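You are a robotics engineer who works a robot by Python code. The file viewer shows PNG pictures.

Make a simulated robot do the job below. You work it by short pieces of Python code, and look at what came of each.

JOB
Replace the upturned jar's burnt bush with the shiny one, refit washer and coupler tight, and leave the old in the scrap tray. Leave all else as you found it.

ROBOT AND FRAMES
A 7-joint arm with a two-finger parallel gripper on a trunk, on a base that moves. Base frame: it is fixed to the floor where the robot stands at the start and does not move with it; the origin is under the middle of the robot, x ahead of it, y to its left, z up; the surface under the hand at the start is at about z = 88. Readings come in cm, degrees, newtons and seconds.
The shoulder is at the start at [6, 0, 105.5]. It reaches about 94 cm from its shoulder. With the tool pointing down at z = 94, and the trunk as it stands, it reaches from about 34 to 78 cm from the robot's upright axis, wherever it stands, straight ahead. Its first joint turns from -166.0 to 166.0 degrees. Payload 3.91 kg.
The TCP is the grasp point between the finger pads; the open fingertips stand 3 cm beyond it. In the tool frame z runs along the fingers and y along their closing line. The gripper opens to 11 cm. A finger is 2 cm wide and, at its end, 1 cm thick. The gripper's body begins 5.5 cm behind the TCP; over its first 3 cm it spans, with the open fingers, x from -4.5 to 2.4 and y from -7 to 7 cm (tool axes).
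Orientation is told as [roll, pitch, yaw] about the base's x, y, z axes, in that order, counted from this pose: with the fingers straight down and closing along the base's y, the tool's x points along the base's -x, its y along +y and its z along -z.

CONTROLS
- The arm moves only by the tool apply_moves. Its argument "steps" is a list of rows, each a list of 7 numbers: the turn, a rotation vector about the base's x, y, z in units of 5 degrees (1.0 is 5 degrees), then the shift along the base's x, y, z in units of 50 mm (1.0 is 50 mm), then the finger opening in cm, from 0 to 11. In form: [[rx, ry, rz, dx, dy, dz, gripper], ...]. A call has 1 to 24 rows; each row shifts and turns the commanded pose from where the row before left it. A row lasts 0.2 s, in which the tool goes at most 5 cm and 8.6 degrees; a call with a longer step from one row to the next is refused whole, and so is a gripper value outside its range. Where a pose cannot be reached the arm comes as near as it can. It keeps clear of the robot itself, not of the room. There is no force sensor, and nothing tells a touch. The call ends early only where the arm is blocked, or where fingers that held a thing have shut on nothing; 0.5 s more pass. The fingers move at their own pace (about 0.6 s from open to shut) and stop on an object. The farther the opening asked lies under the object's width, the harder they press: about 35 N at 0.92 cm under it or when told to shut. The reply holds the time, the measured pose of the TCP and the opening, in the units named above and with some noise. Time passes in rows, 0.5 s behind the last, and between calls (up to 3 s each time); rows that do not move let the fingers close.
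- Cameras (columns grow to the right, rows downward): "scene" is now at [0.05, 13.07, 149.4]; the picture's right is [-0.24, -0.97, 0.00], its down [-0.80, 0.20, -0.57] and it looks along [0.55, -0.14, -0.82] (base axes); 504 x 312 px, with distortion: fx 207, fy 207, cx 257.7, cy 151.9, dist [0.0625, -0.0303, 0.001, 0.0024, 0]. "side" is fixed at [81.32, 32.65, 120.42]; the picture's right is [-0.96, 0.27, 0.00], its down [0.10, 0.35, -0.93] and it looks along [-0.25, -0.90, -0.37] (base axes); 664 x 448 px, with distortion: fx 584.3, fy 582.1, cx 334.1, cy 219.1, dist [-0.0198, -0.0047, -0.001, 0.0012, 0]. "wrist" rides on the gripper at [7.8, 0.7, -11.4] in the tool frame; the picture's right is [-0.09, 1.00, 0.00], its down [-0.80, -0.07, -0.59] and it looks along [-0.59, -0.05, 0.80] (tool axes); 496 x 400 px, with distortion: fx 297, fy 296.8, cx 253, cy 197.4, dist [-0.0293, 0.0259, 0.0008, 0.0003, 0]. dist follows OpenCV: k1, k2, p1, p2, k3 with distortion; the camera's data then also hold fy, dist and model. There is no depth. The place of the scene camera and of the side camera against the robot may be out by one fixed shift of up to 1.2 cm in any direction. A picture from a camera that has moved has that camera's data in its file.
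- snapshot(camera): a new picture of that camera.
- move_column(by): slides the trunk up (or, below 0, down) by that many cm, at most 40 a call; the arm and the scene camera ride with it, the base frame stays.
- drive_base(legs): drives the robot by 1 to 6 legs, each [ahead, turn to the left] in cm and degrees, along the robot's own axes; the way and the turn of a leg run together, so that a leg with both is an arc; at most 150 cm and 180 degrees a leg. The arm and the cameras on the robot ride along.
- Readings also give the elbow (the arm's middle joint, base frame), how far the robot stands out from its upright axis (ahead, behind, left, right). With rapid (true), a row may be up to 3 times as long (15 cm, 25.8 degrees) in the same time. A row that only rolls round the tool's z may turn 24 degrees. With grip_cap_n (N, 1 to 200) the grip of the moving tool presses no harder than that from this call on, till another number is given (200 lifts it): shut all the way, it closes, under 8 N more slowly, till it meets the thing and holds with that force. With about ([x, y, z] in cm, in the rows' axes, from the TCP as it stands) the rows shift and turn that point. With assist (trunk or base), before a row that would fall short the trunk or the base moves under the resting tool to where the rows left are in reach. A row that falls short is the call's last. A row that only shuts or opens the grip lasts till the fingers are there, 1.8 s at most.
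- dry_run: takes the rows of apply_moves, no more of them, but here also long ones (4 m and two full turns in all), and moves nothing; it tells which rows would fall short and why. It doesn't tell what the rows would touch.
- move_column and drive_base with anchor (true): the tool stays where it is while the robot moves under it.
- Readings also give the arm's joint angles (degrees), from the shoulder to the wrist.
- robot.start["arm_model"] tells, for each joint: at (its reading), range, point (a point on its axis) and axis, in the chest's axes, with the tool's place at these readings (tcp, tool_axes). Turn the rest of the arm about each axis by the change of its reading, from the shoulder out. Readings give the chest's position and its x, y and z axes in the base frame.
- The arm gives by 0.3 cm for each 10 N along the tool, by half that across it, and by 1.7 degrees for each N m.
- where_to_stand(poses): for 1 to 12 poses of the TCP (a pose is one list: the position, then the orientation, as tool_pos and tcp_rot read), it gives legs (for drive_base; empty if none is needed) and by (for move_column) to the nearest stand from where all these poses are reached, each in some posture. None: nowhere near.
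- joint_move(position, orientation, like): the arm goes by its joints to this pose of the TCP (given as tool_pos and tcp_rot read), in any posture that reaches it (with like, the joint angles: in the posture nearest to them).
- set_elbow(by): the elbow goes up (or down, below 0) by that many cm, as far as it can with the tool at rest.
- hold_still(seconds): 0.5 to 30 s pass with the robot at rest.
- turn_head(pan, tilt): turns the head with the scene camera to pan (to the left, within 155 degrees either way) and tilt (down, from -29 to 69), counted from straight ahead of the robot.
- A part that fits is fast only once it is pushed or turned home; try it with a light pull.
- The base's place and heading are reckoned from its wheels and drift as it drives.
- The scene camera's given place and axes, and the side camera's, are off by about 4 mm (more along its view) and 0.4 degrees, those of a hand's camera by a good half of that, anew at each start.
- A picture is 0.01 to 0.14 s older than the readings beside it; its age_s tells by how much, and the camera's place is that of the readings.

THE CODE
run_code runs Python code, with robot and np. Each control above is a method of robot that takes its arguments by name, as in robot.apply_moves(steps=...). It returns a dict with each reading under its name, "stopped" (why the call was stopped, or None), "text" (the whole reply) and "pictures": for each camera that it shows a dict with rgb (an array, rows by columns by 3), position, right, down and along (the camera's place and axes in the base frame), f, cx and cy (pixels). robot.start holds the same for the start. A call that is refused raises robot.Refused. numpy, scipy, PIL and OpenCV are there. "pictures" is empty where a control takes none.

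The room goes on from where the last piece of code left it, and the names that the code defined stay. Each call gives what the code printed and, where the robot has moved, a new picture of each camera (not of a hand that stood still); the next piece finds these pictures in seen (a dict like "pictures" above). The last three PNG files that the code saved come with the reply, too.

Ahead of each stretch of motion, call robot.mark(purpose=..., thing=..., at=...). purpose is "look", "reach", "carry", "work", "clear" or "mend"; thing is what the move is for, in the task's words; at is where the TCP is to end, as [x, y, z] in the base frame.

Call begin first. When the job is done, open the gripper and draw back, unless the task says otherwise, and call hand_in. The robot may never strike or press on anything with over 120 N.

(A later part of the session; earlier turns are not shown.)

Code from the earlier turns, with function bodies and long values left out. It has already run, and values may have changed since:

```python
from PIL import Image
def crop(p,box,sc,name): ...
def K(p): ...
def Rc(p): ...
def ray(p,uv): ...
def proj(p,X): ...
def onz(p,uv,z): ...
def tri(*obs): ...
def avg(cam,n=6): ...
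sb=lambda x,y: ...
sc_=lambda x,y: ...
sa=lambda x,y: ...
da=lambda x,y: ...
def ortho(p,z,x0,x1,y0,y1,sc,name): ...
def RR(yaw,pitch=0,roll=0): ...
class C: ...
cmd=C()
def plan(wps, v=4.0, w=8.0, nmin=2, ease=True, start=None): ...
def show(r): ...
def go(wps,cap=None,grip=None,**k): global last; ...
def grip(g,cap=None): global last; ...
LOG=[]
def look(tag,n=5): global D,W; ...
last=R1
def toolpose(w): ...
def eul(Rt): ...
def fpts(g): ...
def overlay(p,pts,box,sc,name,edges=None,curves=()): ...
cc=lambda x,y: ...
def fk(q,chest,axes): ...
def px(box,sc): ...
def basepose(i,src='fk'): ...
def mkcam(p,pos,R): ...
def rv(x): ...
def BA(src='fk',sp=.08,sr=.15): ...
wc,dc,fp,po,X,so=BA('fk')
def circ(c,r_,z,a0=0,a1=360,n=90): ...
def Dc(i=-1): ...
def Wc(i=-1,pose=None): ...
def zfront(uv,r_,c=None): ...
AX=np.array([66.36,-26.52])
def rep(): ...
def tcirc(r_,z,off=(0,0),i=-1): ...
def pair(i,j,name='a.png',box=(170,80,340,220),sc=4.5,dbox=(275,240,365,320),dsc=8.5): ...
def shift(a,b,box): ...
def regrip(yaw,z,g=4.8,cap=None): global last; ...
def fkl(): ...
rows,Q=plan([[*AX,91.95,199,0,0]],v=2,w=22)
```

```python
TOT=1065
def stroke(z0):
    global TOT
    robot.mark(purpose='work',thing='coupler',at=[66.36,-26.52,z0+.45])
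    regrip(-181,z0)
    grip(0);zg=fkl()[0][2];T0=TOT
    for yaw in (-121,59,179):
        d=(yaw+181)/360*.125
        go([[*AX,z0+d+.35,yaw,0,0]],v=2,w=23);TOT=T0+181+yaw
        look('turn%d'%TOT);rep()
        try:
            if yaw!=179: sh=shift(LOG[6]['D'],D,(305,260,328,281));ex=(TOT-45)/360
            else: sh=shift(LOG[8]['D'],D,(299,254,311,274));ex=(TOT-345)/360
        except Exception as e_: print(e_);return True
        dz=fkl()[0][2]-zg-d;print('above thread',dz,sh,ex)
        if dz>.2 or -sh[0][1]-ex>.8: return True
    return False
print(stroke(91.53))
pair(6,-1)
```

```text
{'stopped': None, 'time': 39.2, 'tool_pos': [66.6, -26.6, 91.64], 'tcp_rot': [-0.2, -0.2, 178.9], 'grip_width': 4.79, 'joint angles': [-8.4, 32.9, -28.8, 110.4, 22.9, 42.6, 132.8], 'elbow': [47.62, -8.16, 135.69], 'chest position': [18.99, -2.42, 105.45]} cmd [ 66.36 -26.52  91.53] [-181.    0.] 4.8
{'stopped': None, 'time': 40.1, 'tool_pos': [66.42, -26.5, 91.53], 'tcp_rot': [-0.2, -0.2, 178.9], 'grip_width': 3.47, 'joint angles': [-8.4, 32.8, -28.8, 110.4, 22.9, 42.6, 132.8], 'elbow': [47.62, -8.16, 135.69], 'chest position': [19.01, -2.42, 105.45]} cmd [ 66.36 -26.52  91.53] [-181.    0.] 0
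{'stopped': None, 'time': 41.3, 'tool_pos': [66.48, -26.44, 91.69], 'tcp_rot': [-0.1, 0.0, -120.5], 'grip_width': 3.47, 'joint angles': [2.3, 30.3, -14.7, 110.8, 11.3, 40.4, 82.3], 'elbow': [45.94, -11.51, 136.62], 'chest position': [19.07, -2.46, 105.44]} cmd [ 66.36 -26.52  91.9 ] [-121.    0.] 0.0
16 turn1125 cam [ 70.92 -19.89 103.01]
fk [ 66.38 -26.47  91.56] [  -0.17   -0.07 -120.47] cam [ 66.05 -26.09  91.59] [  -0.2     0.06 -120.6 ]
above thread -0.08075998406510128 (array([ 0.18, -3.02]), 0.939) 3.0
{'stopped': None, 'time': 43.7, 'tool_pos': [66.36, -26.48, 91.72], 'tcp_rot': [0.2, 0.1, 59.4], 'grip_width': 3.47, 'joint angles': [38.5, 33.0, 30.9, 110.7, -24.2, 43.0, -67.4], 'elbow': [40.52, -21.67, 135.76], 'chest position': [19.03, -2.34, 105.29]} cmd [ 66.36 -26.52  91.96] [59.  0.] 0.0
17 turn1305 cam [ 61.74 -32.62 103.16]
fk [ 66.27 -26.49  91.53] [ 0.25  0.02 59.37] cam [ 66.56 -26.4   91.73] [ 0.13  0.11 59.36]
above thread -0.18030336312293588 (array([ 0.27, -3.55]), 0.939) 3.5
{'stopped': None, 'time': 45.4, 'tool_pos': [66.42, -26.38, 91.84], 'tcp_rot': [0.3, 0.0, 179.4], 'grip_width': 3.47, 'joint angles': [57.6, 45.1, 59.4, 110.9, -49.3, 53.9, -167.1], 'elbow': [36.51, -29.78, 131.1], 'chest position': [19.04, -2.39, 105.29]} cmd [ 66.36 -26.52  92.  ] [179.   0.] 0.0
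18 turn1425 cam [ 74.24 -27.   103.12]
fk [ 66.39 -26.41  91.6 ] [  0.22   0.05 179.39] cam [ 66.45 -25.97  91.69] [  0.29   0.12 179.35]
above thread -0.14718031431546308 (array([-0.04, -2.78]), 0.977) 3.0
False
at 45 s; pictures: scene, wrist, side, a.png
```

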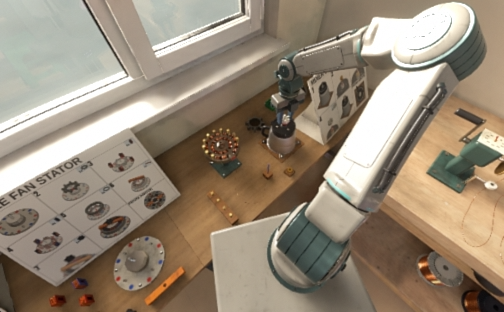

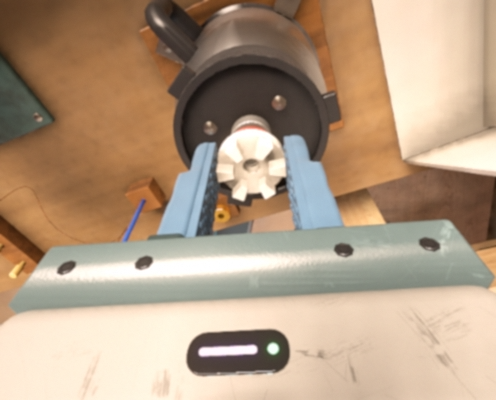

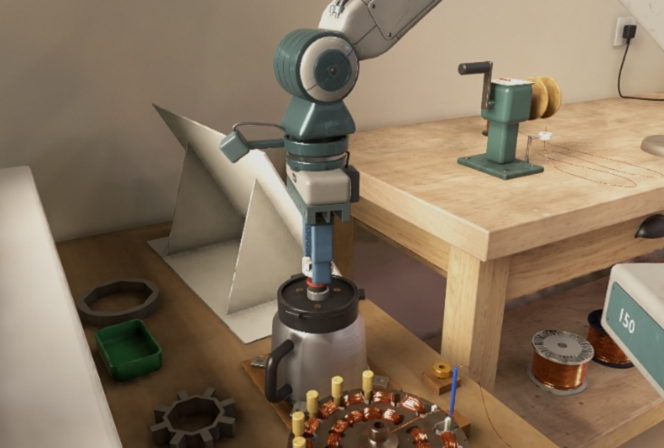

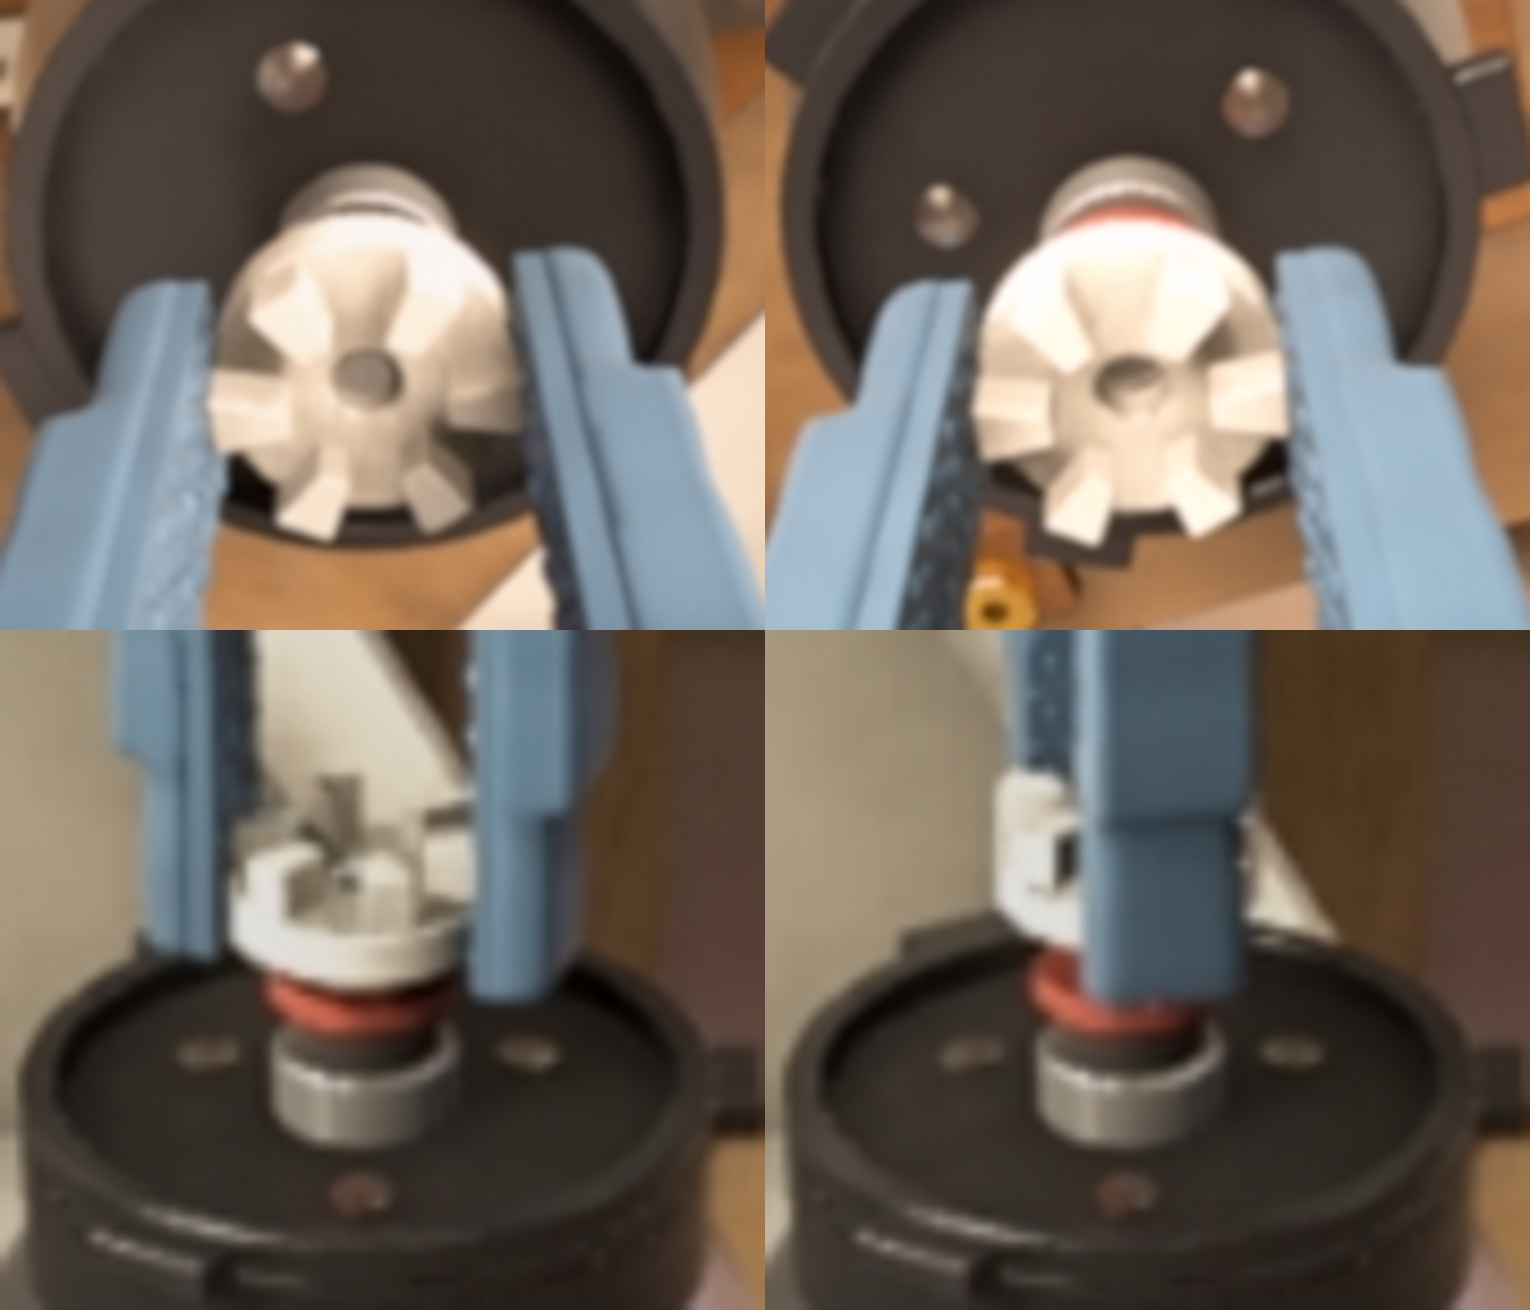

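```python
def stroke(z0):
    global TOT
    robot.mark(purpose='work',thing='coupler',at=[66.36,-26.52,z0+.45])
    regrip(-181,z0)
    grip(0);zg=fkl()[0][2];T0=TOT
    for yaw in (-1,179):
        d=(yaw+181)/360*.125
        go([[*AX,z0+d+.35,yaw,0,0]],v=2,w=23);TOT=T0+181+yaw
        look('turn%d'%TOT);rep()
        try: sh=shift(LOG[18]['D'],D,(299,251,311,271));ex=(TOT-1425)/360
        except Exception as e_: print(e_);return True
        dz=fkl()[0][2]-zg-d;print('above thread',dz,sh,ex)
        if dz>.25 or -sh[0][1]-ex>.8: return True
    return False
print(stroke(91.67))
pair(18,-1)
```

```text
{'stopped': None, 'time': 49.6, 'tool_pos': [66.54, -26.39, 91.87], 'tcp_rot': [-0.2, 0.1, 179.1], 'grip_width': 4.78, 'joint angles': [-7.2, 32.1, -27.1, 110.5, 21.3, 42.4, 134.3], 'elbow': [47.57, -8.52, 135.7], 'chest position': [18.98, -2.31, 105.3]} cmd [ 66.36 -26.52  91.67] [-181.    0.] 4.8
{'stopped': None, 'time': 50.4, 'tool_pos': [66.55, -26.39, 91.87], 'tcp_rot': [-0.1, 0.1, 179.1], 'grip_width': 3.51, 'joint angles': [-7.3, 32.0, -27.1, 110.4, 21.2, 42.4, 134.3], 'elbow': [47.54, -8.39, 135.82], 'chest position': [18.89, -2.3, 105.49]} cmd [ 66.36 -26.52  91.67] [-181.    0.] 0
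{'stopped': None, 'time': 52.8, 'tool_pos': [66.34, -26.47, 92.38], 'tcp_rot': [-0.2, 0.1, -0.3], 'grip_width': 3.51, 'joint angles': [27.6, 29.9, 17.0, 110.6, -13.0, 41.3, -17.1], 'elbow': [41.8, -17.86, 136.67], 'chest position': [18.85, -2.3, 105.53]} cmd [ 66.36 -26.52  92.08] [-1.  0.] 0.0
19 turn1605 cam [ 58.6  -25.47 103.66]
fk [ 66.2  -26.41  92.34] [-0.15  0.02 -0.27] cam [ 66.4  -26.52  92.24] [-0.16  0.11 -0.18]
above thread 0.2753309497858396 (array([-0.45, -2.92]), 0.96) 0.5
True
at 53 s; pictures: scene, wrist, side, a.png
```

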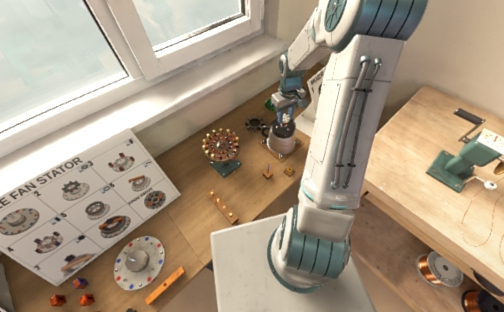

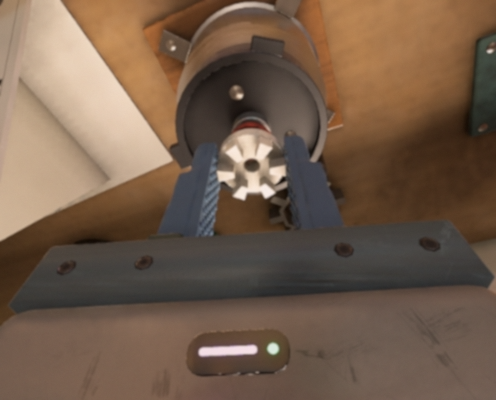

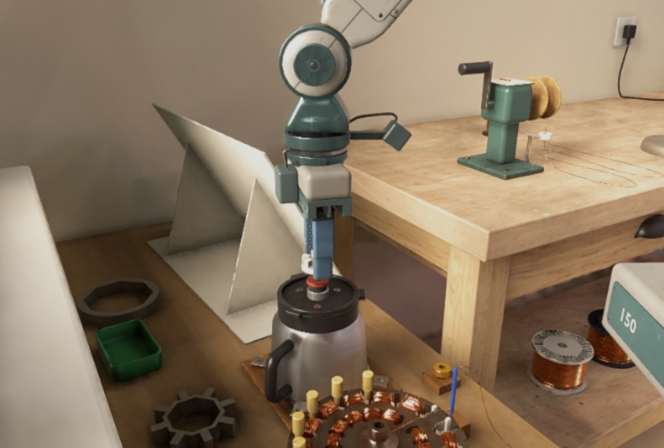

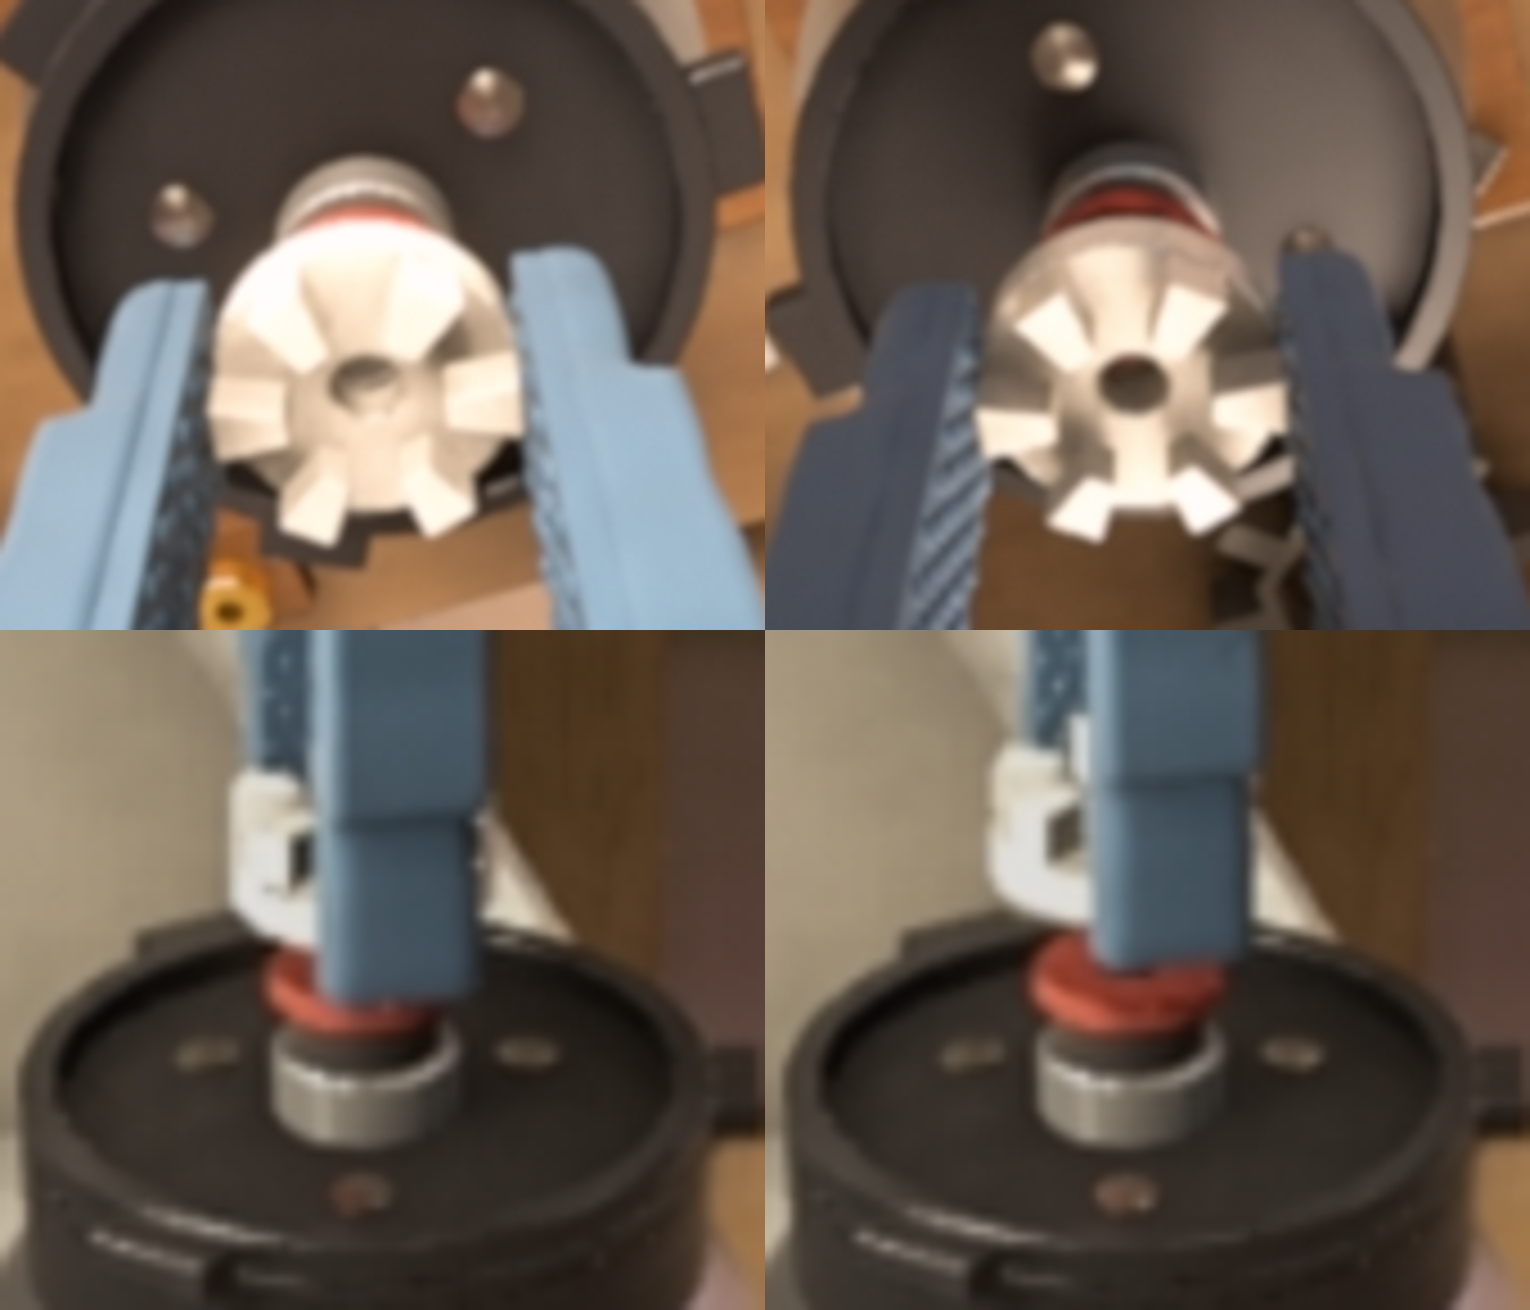

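```python
a=ortho(Wc(3),74.05,44,66,-44,-8,25,None);b=ortho(Wc(6),74.05,44,66,-44,-8,25,None);c=ortho(Dc(3),74.05,44,66,-44,-8,25,None);d=ortho(Wc(7),74.05,44,66,-44,-8,25,None)
Image.fromarray(np.vstack([np.hstack([a,b]),np.hstack([c,d])])).save('a.png')
crop(LOG[7]['W'],(380,0,470,75),10,'b.png')
crop(LOG[3]['D'],(412,352,472,402),16,'c.png')
```

```text
at 53 s; pictures: a.png, b.png, c.png
```

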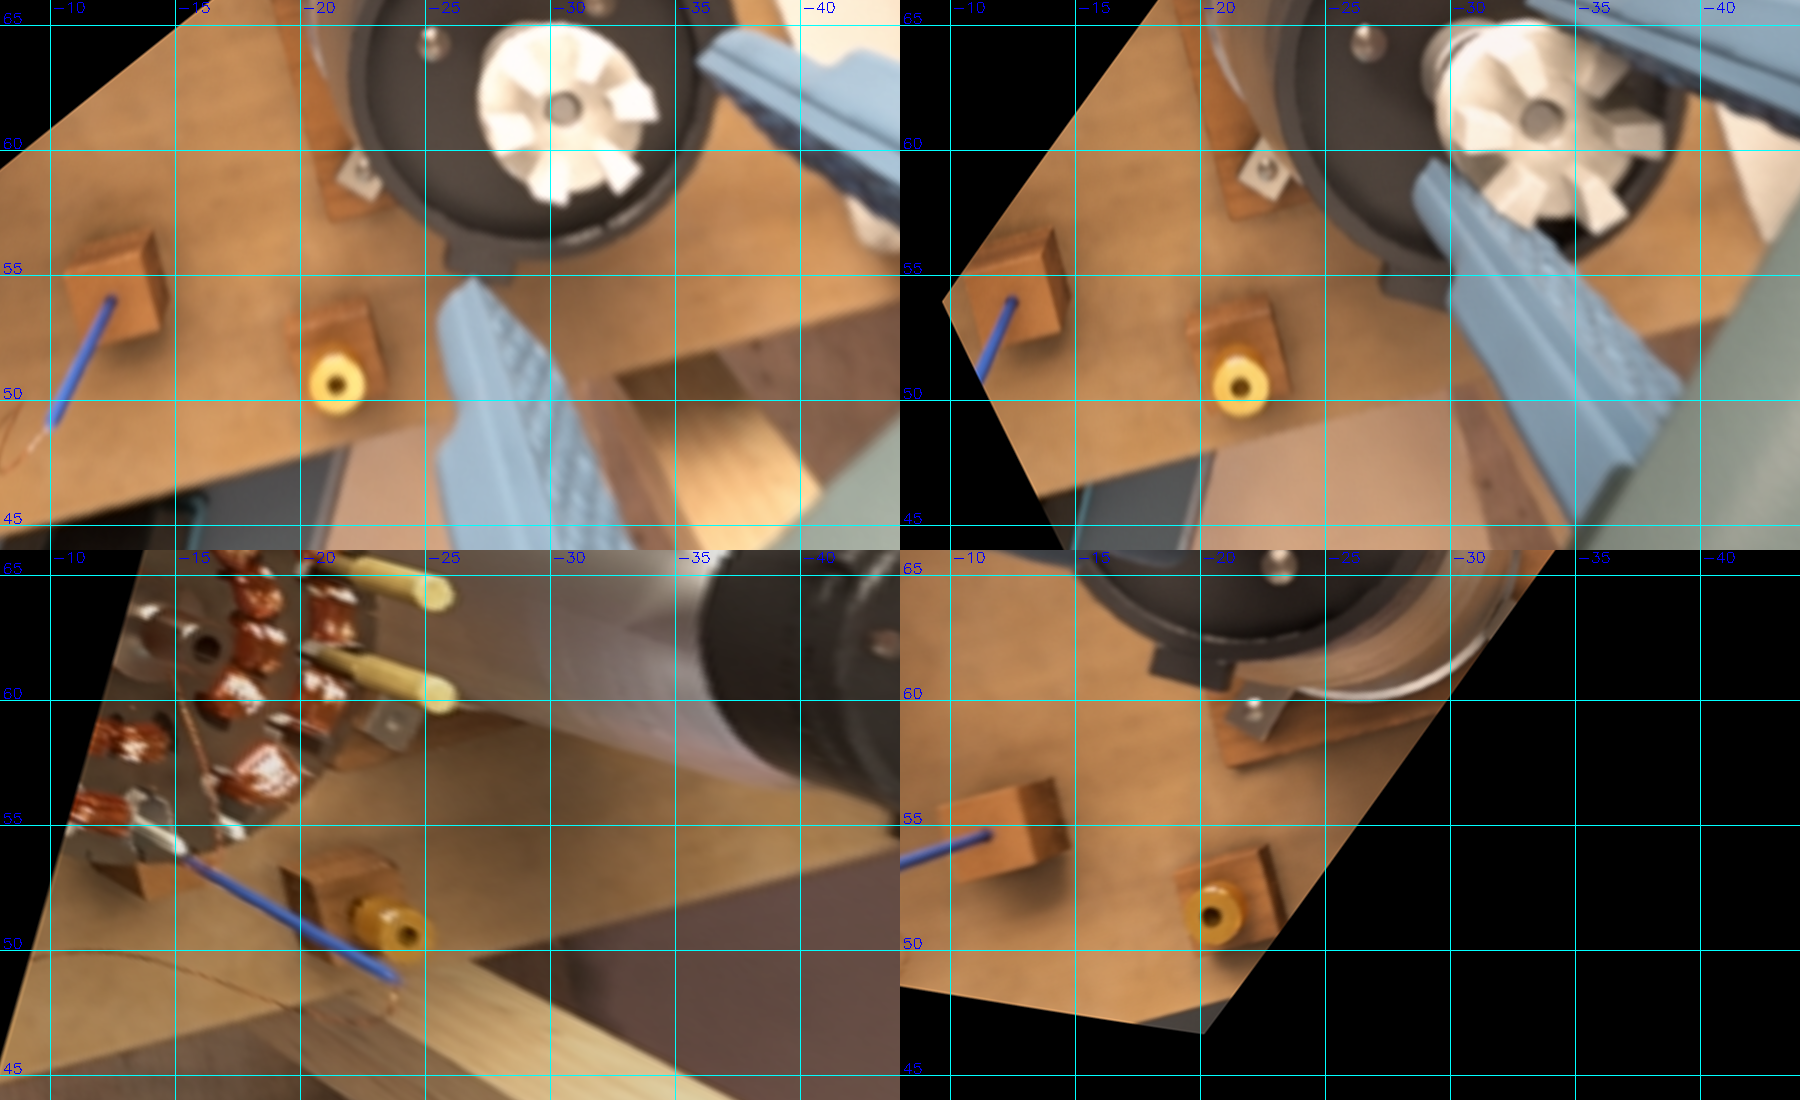

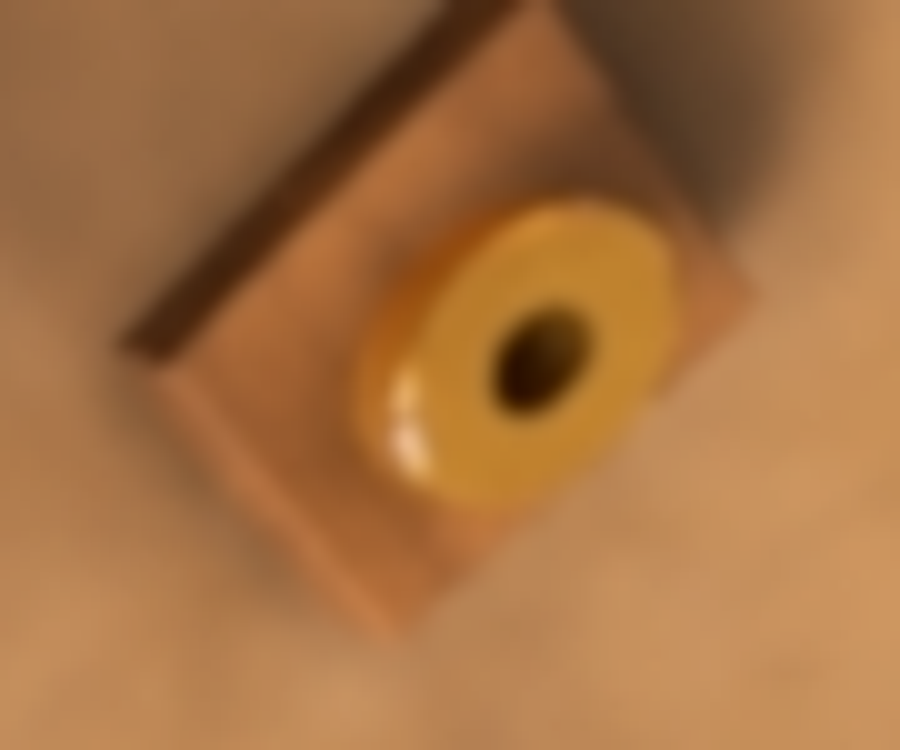

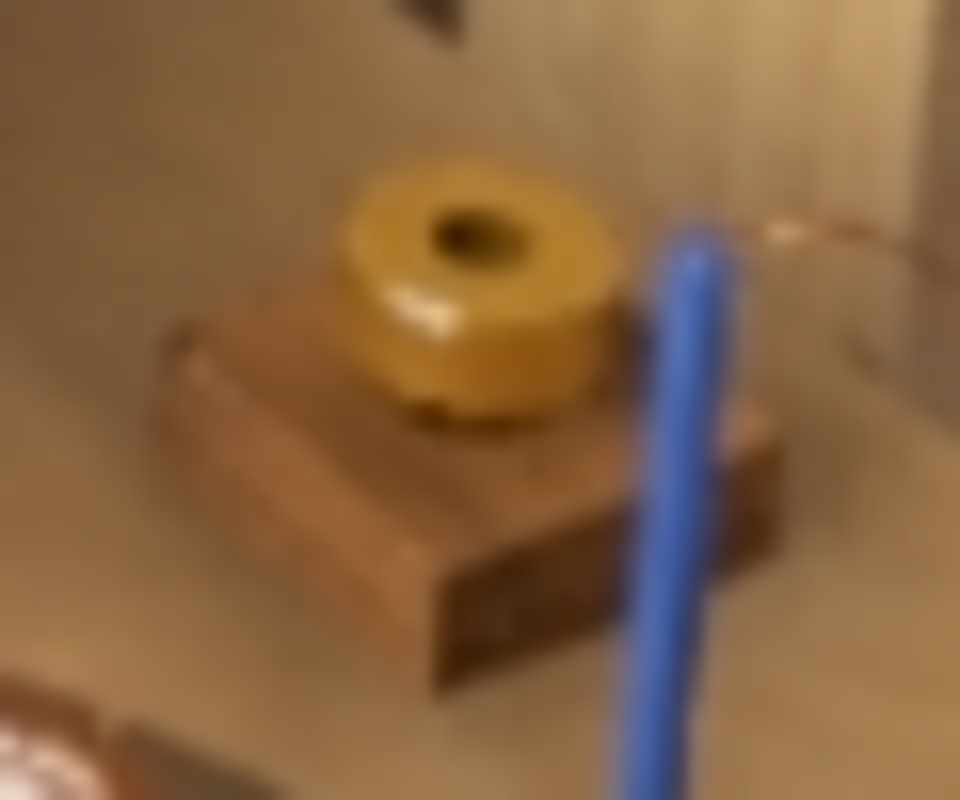

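```python
cmd.p=np.array([66.35,-26.46,92.3])
CP=np.array([55.0,-33.3])
robot.mark(purpose='carry',thing='coupler',at=[55,-33.3,77.5])
go([[66.35,-26.46,94.6,-1,0,0]],v=1.2)
look('coupler lifted');rep()
pair(17,-1)
```

```text
{'stopped': None, 'time': 54.2, 'tool_pos': [66.32, -26.52, 94.58], 'tcp_rot': [-0.1, -0.2, -0.8], 'grip_width': 3.51, 'joint angles': [28.2, 27.5, 17.6, 109.9, -11.7, 44.1, -17.8], 'elbow': [40.77, -17.0, 137.43], 'chest position': [18.89, -2.3, 105.53]} cmd [ 66.35 -26.46  94.6 ] [-1.  0.] 0.0
20 coupler lifted cam [ 58.52 -25.49 105.89]
fk [ 66.22 -26.42  94.61] [-0.17 -0.14 -0.69] cam [ 66.35 -26.61  94.49] [-0.16 -0.06 -0.63]
at 54 s; pictures: scene, wrist, side, a.png
```

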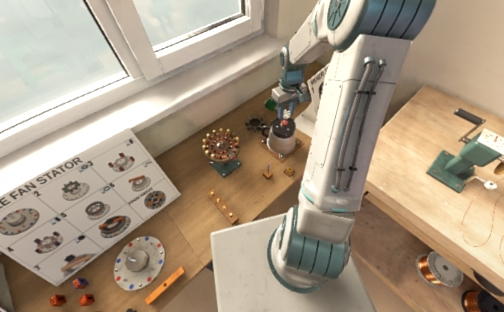

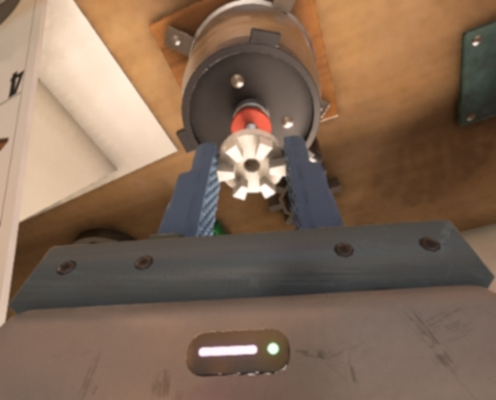

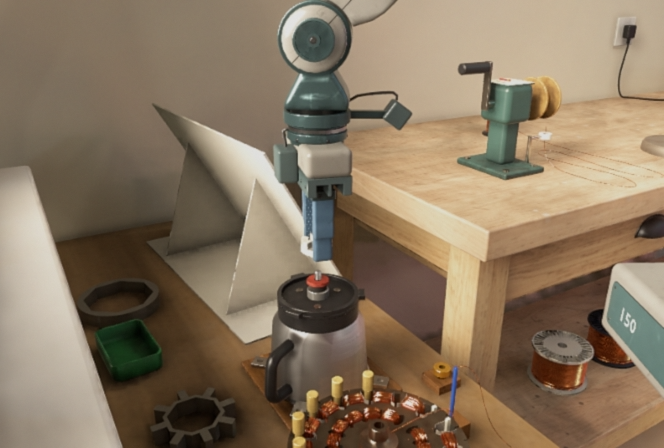

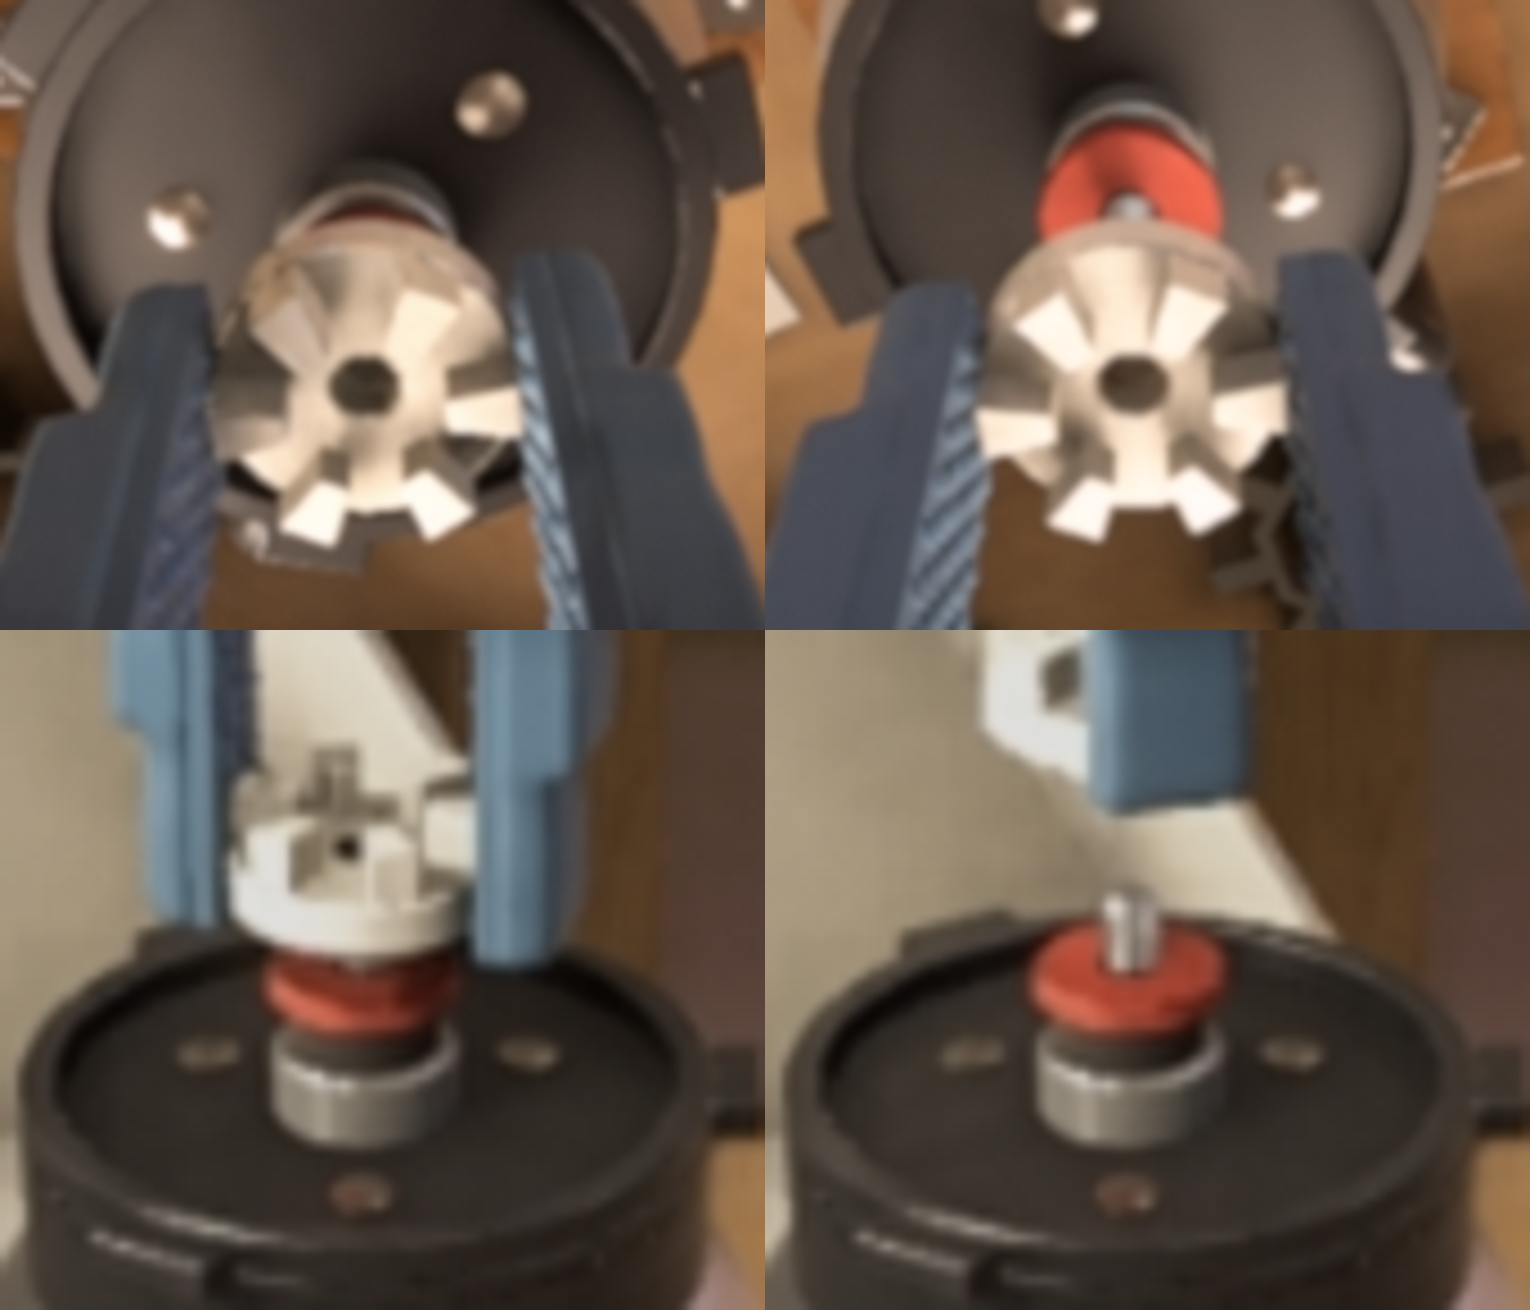

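```python
go([[58.5,-30.8,93.8,-1,0,0],[55.1,-33.2,87,-1,0,0],[*CP,81,-1,0,0],[*CP,78.3,-1,0,0]],v=3.8)
look('coupler over bench');rep()
p_,Rt=basepose(-1)
overlay(Dc(),None,(365,290,445,365),12,'a.png',curves=[tcirc(1.8,2.95,(-.08,0)),tcirc(.9,3.55,(-.08,0)),circ(p_[:2],.9,74.05)]);
crop(LOG[20]['D'],(290,225,345,300),14,'b.png')
```

```text
{'stopped': None, 'time': 56.6, 'tool_pos': [54.84, -33.48, 78.1], 'tcp_rot': [0.1, 0.1, -0.7], 'grip_width': 3.51, 'joint angles': [36.4, 42.7, 7.6, 120.5, -17.2, 17.9, -28.1], 'elbow': [43.21, -25.37, 130.77], 'chest position': [18.89, -2.29, 105.53]} cmd [ 55.  -33.3  78.3] [-1.  0.] 0.0
21 coupler over bench cam [ 47.22 -32.44  89.56]
fk [ 54.89 -33.38  78.2 ] [ 0.01  0.12 -0.71] cam [ 55.01 -33.52  78.13] [ 0.05  0.15 -0.67]
at 57 s; pictures: scene, wrist, side, a.png, b.png
```

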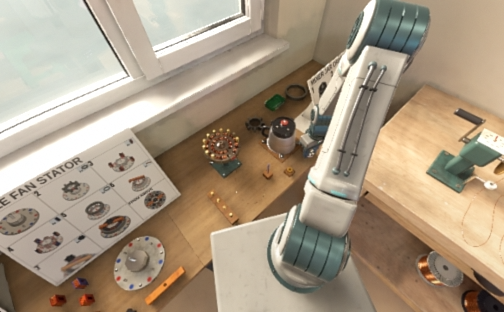

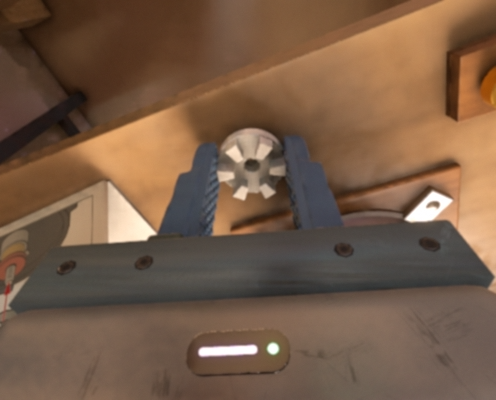

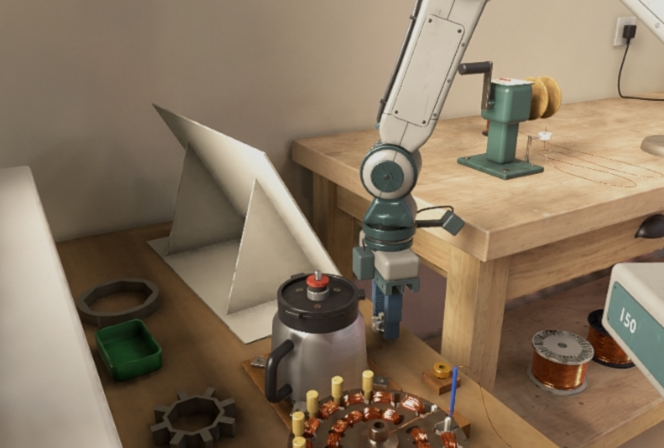

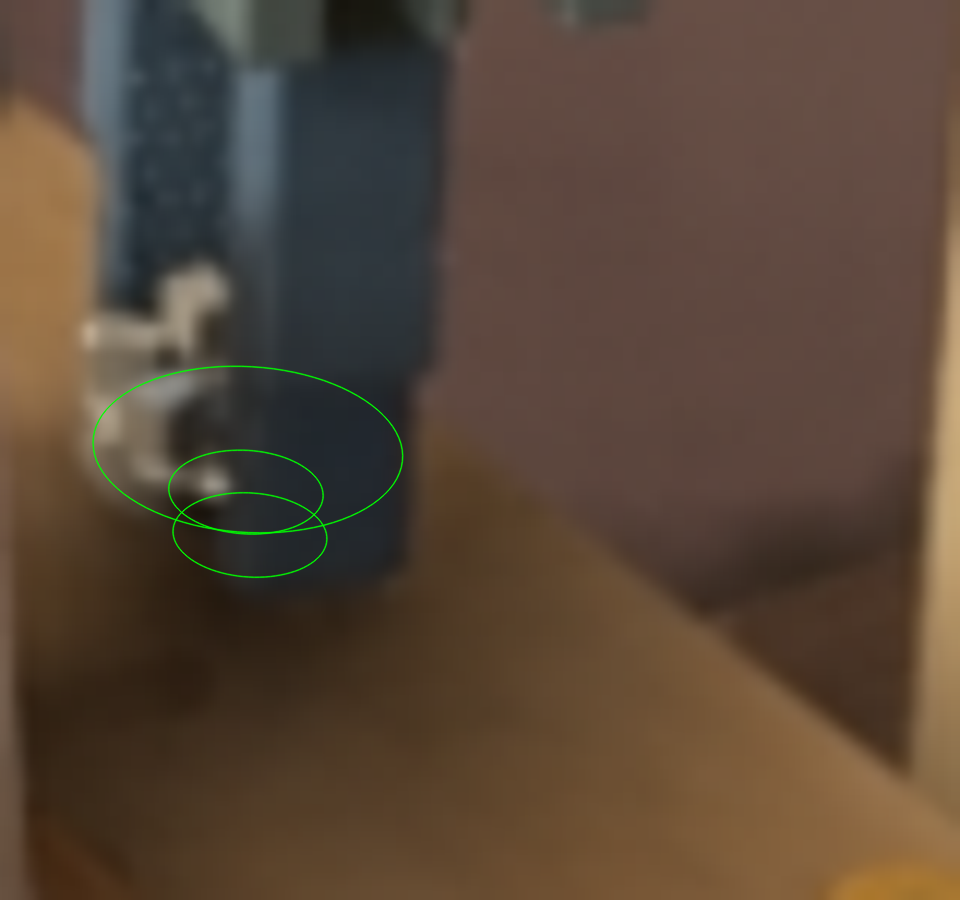

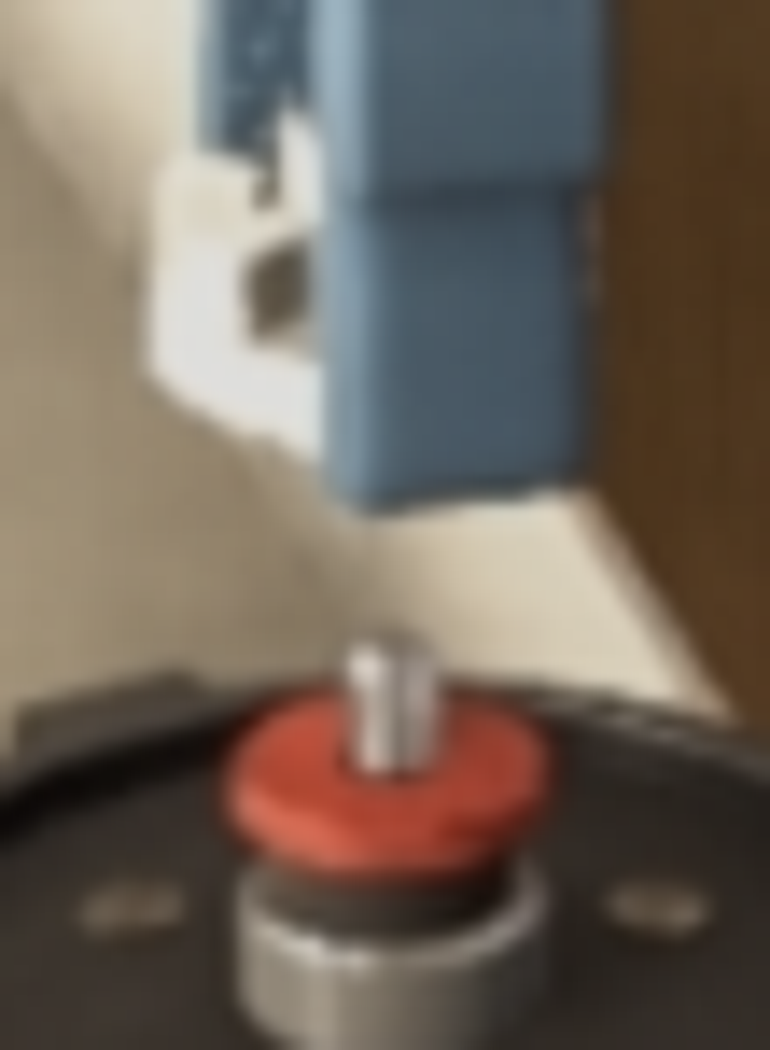

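```python
go([[*CP,77.55,-1,0,0]],v=.4)
look('coupler down');rep()
print(shift(LOG[-2]['D'],D,(372,280,402,340)),shift(LOG[-2]['W'],W,(225,135,280,195)))
p0,_=basepose(-2);print(proj(dc,p0+[0,0,-.75])-proj(dc,p0))
pair(-2,-1,dbox=(345,280,435,360))
```

```text
{'stopped': None, 'time': 57.3, 'tool_pos': [55.01, -33.3, 77.53], 'tcp_rot': [0.1, 0.2, -0.7], 'grip_width': 3.51, 'joint angles': [36.0, 43.7, 7.2, 120.3, -17.3, 17.1, -27.9], 'elbow': [43.53, -25.8, 130.29], 'chest position': [18.89, -2.3, 105.53]} cmd [ 55.   -33.3   77.55] [-1.  0.] 0.0
22 coupler down cam [ 47.35 -32.46  88.94]
fk [ 54.91 -33.32  77.49] [ 0.07  0.14 -0.73] cam [ 55.12 -33.54  77.5 ] [ 0.02  0.22 -0.62]
(array([-0.15,  4.5 ]), 0.927) (array([-0.03, -0.06]), 0.994)
[[-0.2   4.69]]
at 57 s; pictures: scene, wrist, side, a.png
```

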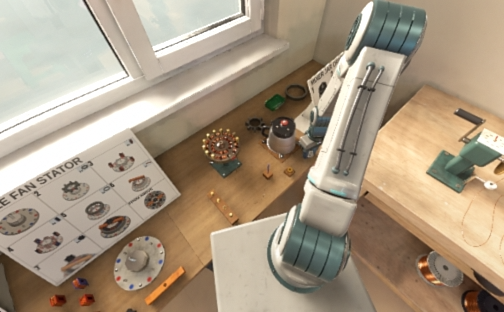

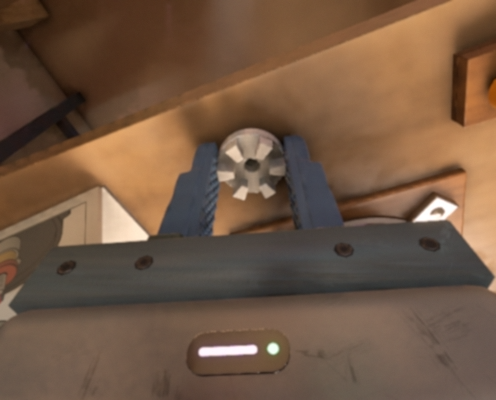

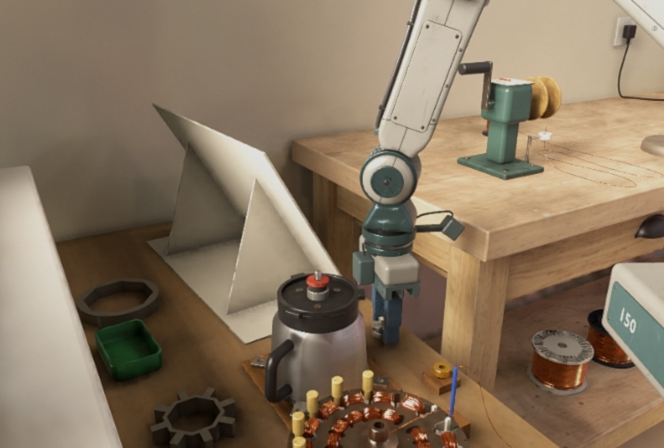

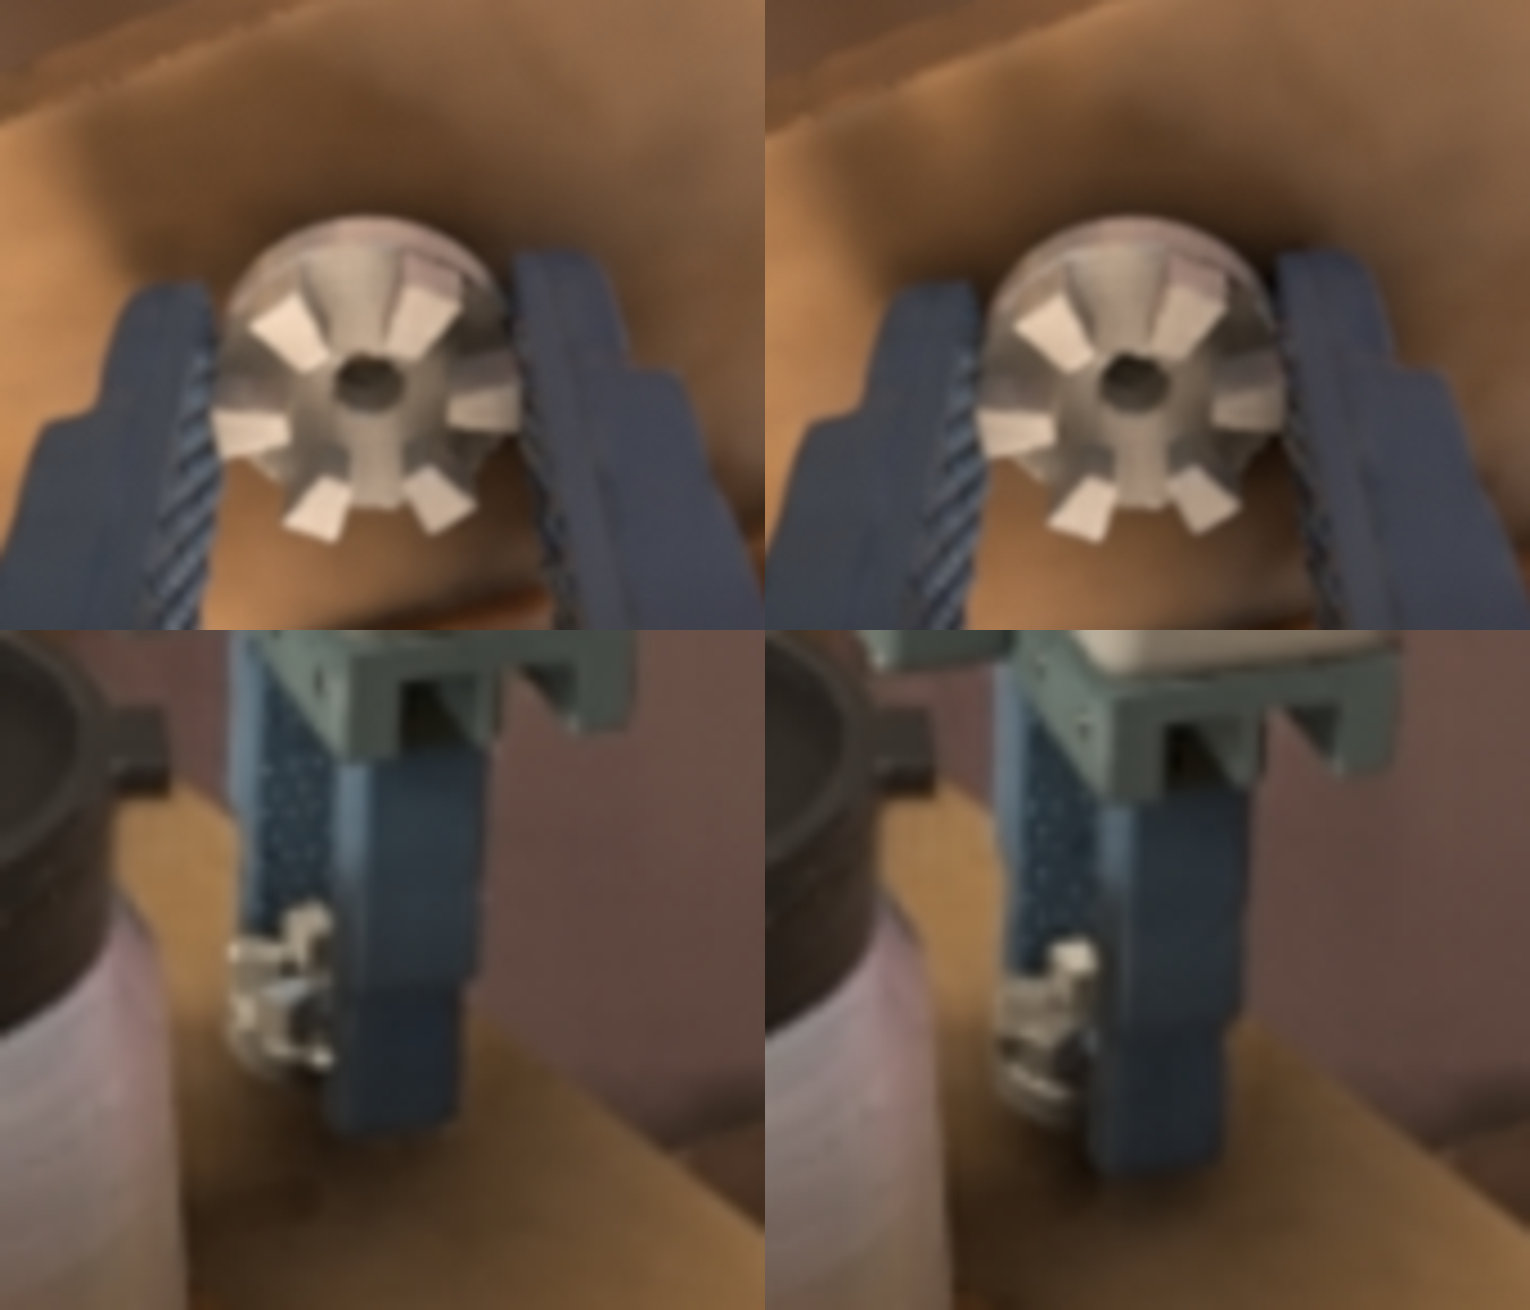

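```python
go([[*CP,77.35,-1,0,0]],v=.4,nmin=1)
look('coupler down2');rep()
print(shift(LOG[-2]['D'],D,(372,285,402,345)),shift(LOG[-2]['W'],W,(225,135,280,195)))
robot.mark(purpose='clear',thing='coupler',at=[55,-33.3,77.35])
grip(4.8)
look('coupler released');rep()
print('hand',shift(LOG[-2]['D'],D,(372,260,415,295)),'coupler side',shift(LOG[-2]['D'],D,(369,314,383,338)),'coupler wrist',shift(LOG[-2]['W'],W,(225,135,280,195)))
pair(-2,-1,dbox=(345,280,435,360))
```

```text
{'stopped': None, 'time': 57.7, 'tool_pos': [55.01, -33.29, 77.51], 'tcp_rot': [0.0, 0.1, -0.7], 'grip_width': 3.51, 'joint angles': [36.0, 43.7, 7.2, 120.3, -17.3, 17.0, -27.9], 'elbow': [43.94, -25.84, 130.55], 'chest position': [18.88, -2.28, 105.54]} cmd [ 55.   -33.3   77.35] [-1.  0.] 0.0
23 coupler down2 cam [ 47.34 -32.44  88.91]
fk [ 54.93 -33.33  77.51] [ 0.01  0.04 -0.73] cam [ 55.12 -33.53  77.47] [-0.04  0.2  -0.64]
(array([-0.03,  0.04]), 0.991) (array([-0.02,  0.01]), 1.0)
{'stopped': None, 'time': 58.3, 'tool_pos': [54.89, -33.36, 77.38], 'tcp_rot': [0.0, 0.1, -0.7], 'grip_width': 4.79, 'joint angles': [35.9, 43.9, 7.1, 120.3, -17.4, 16.9, -27.8], 'elbow': [43.87, -25.69, 130.26], 'chest position': [18.89, -2.29, 105.53]} cmd [ 55.   -33.3   77.35] [-1.  0.] 4.8
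24 coupler released cam [ 47.23 -32.35  88.64]
fk [ 54.89 -33.29  77.34] [ 0.05  0.16 -0.7 ] cam [ 55.   -33.42  77.19] [ 0.08  0.26 -0.62]
hand (array([-0.08,  0.89]), 0.991) coupler side (array([-0.13,  0.18]), 0.939) coupler wrist (array([-0.02,  1.12]), 0.979)
at 58 s; pictures: scene, wrist, side, a.png
```

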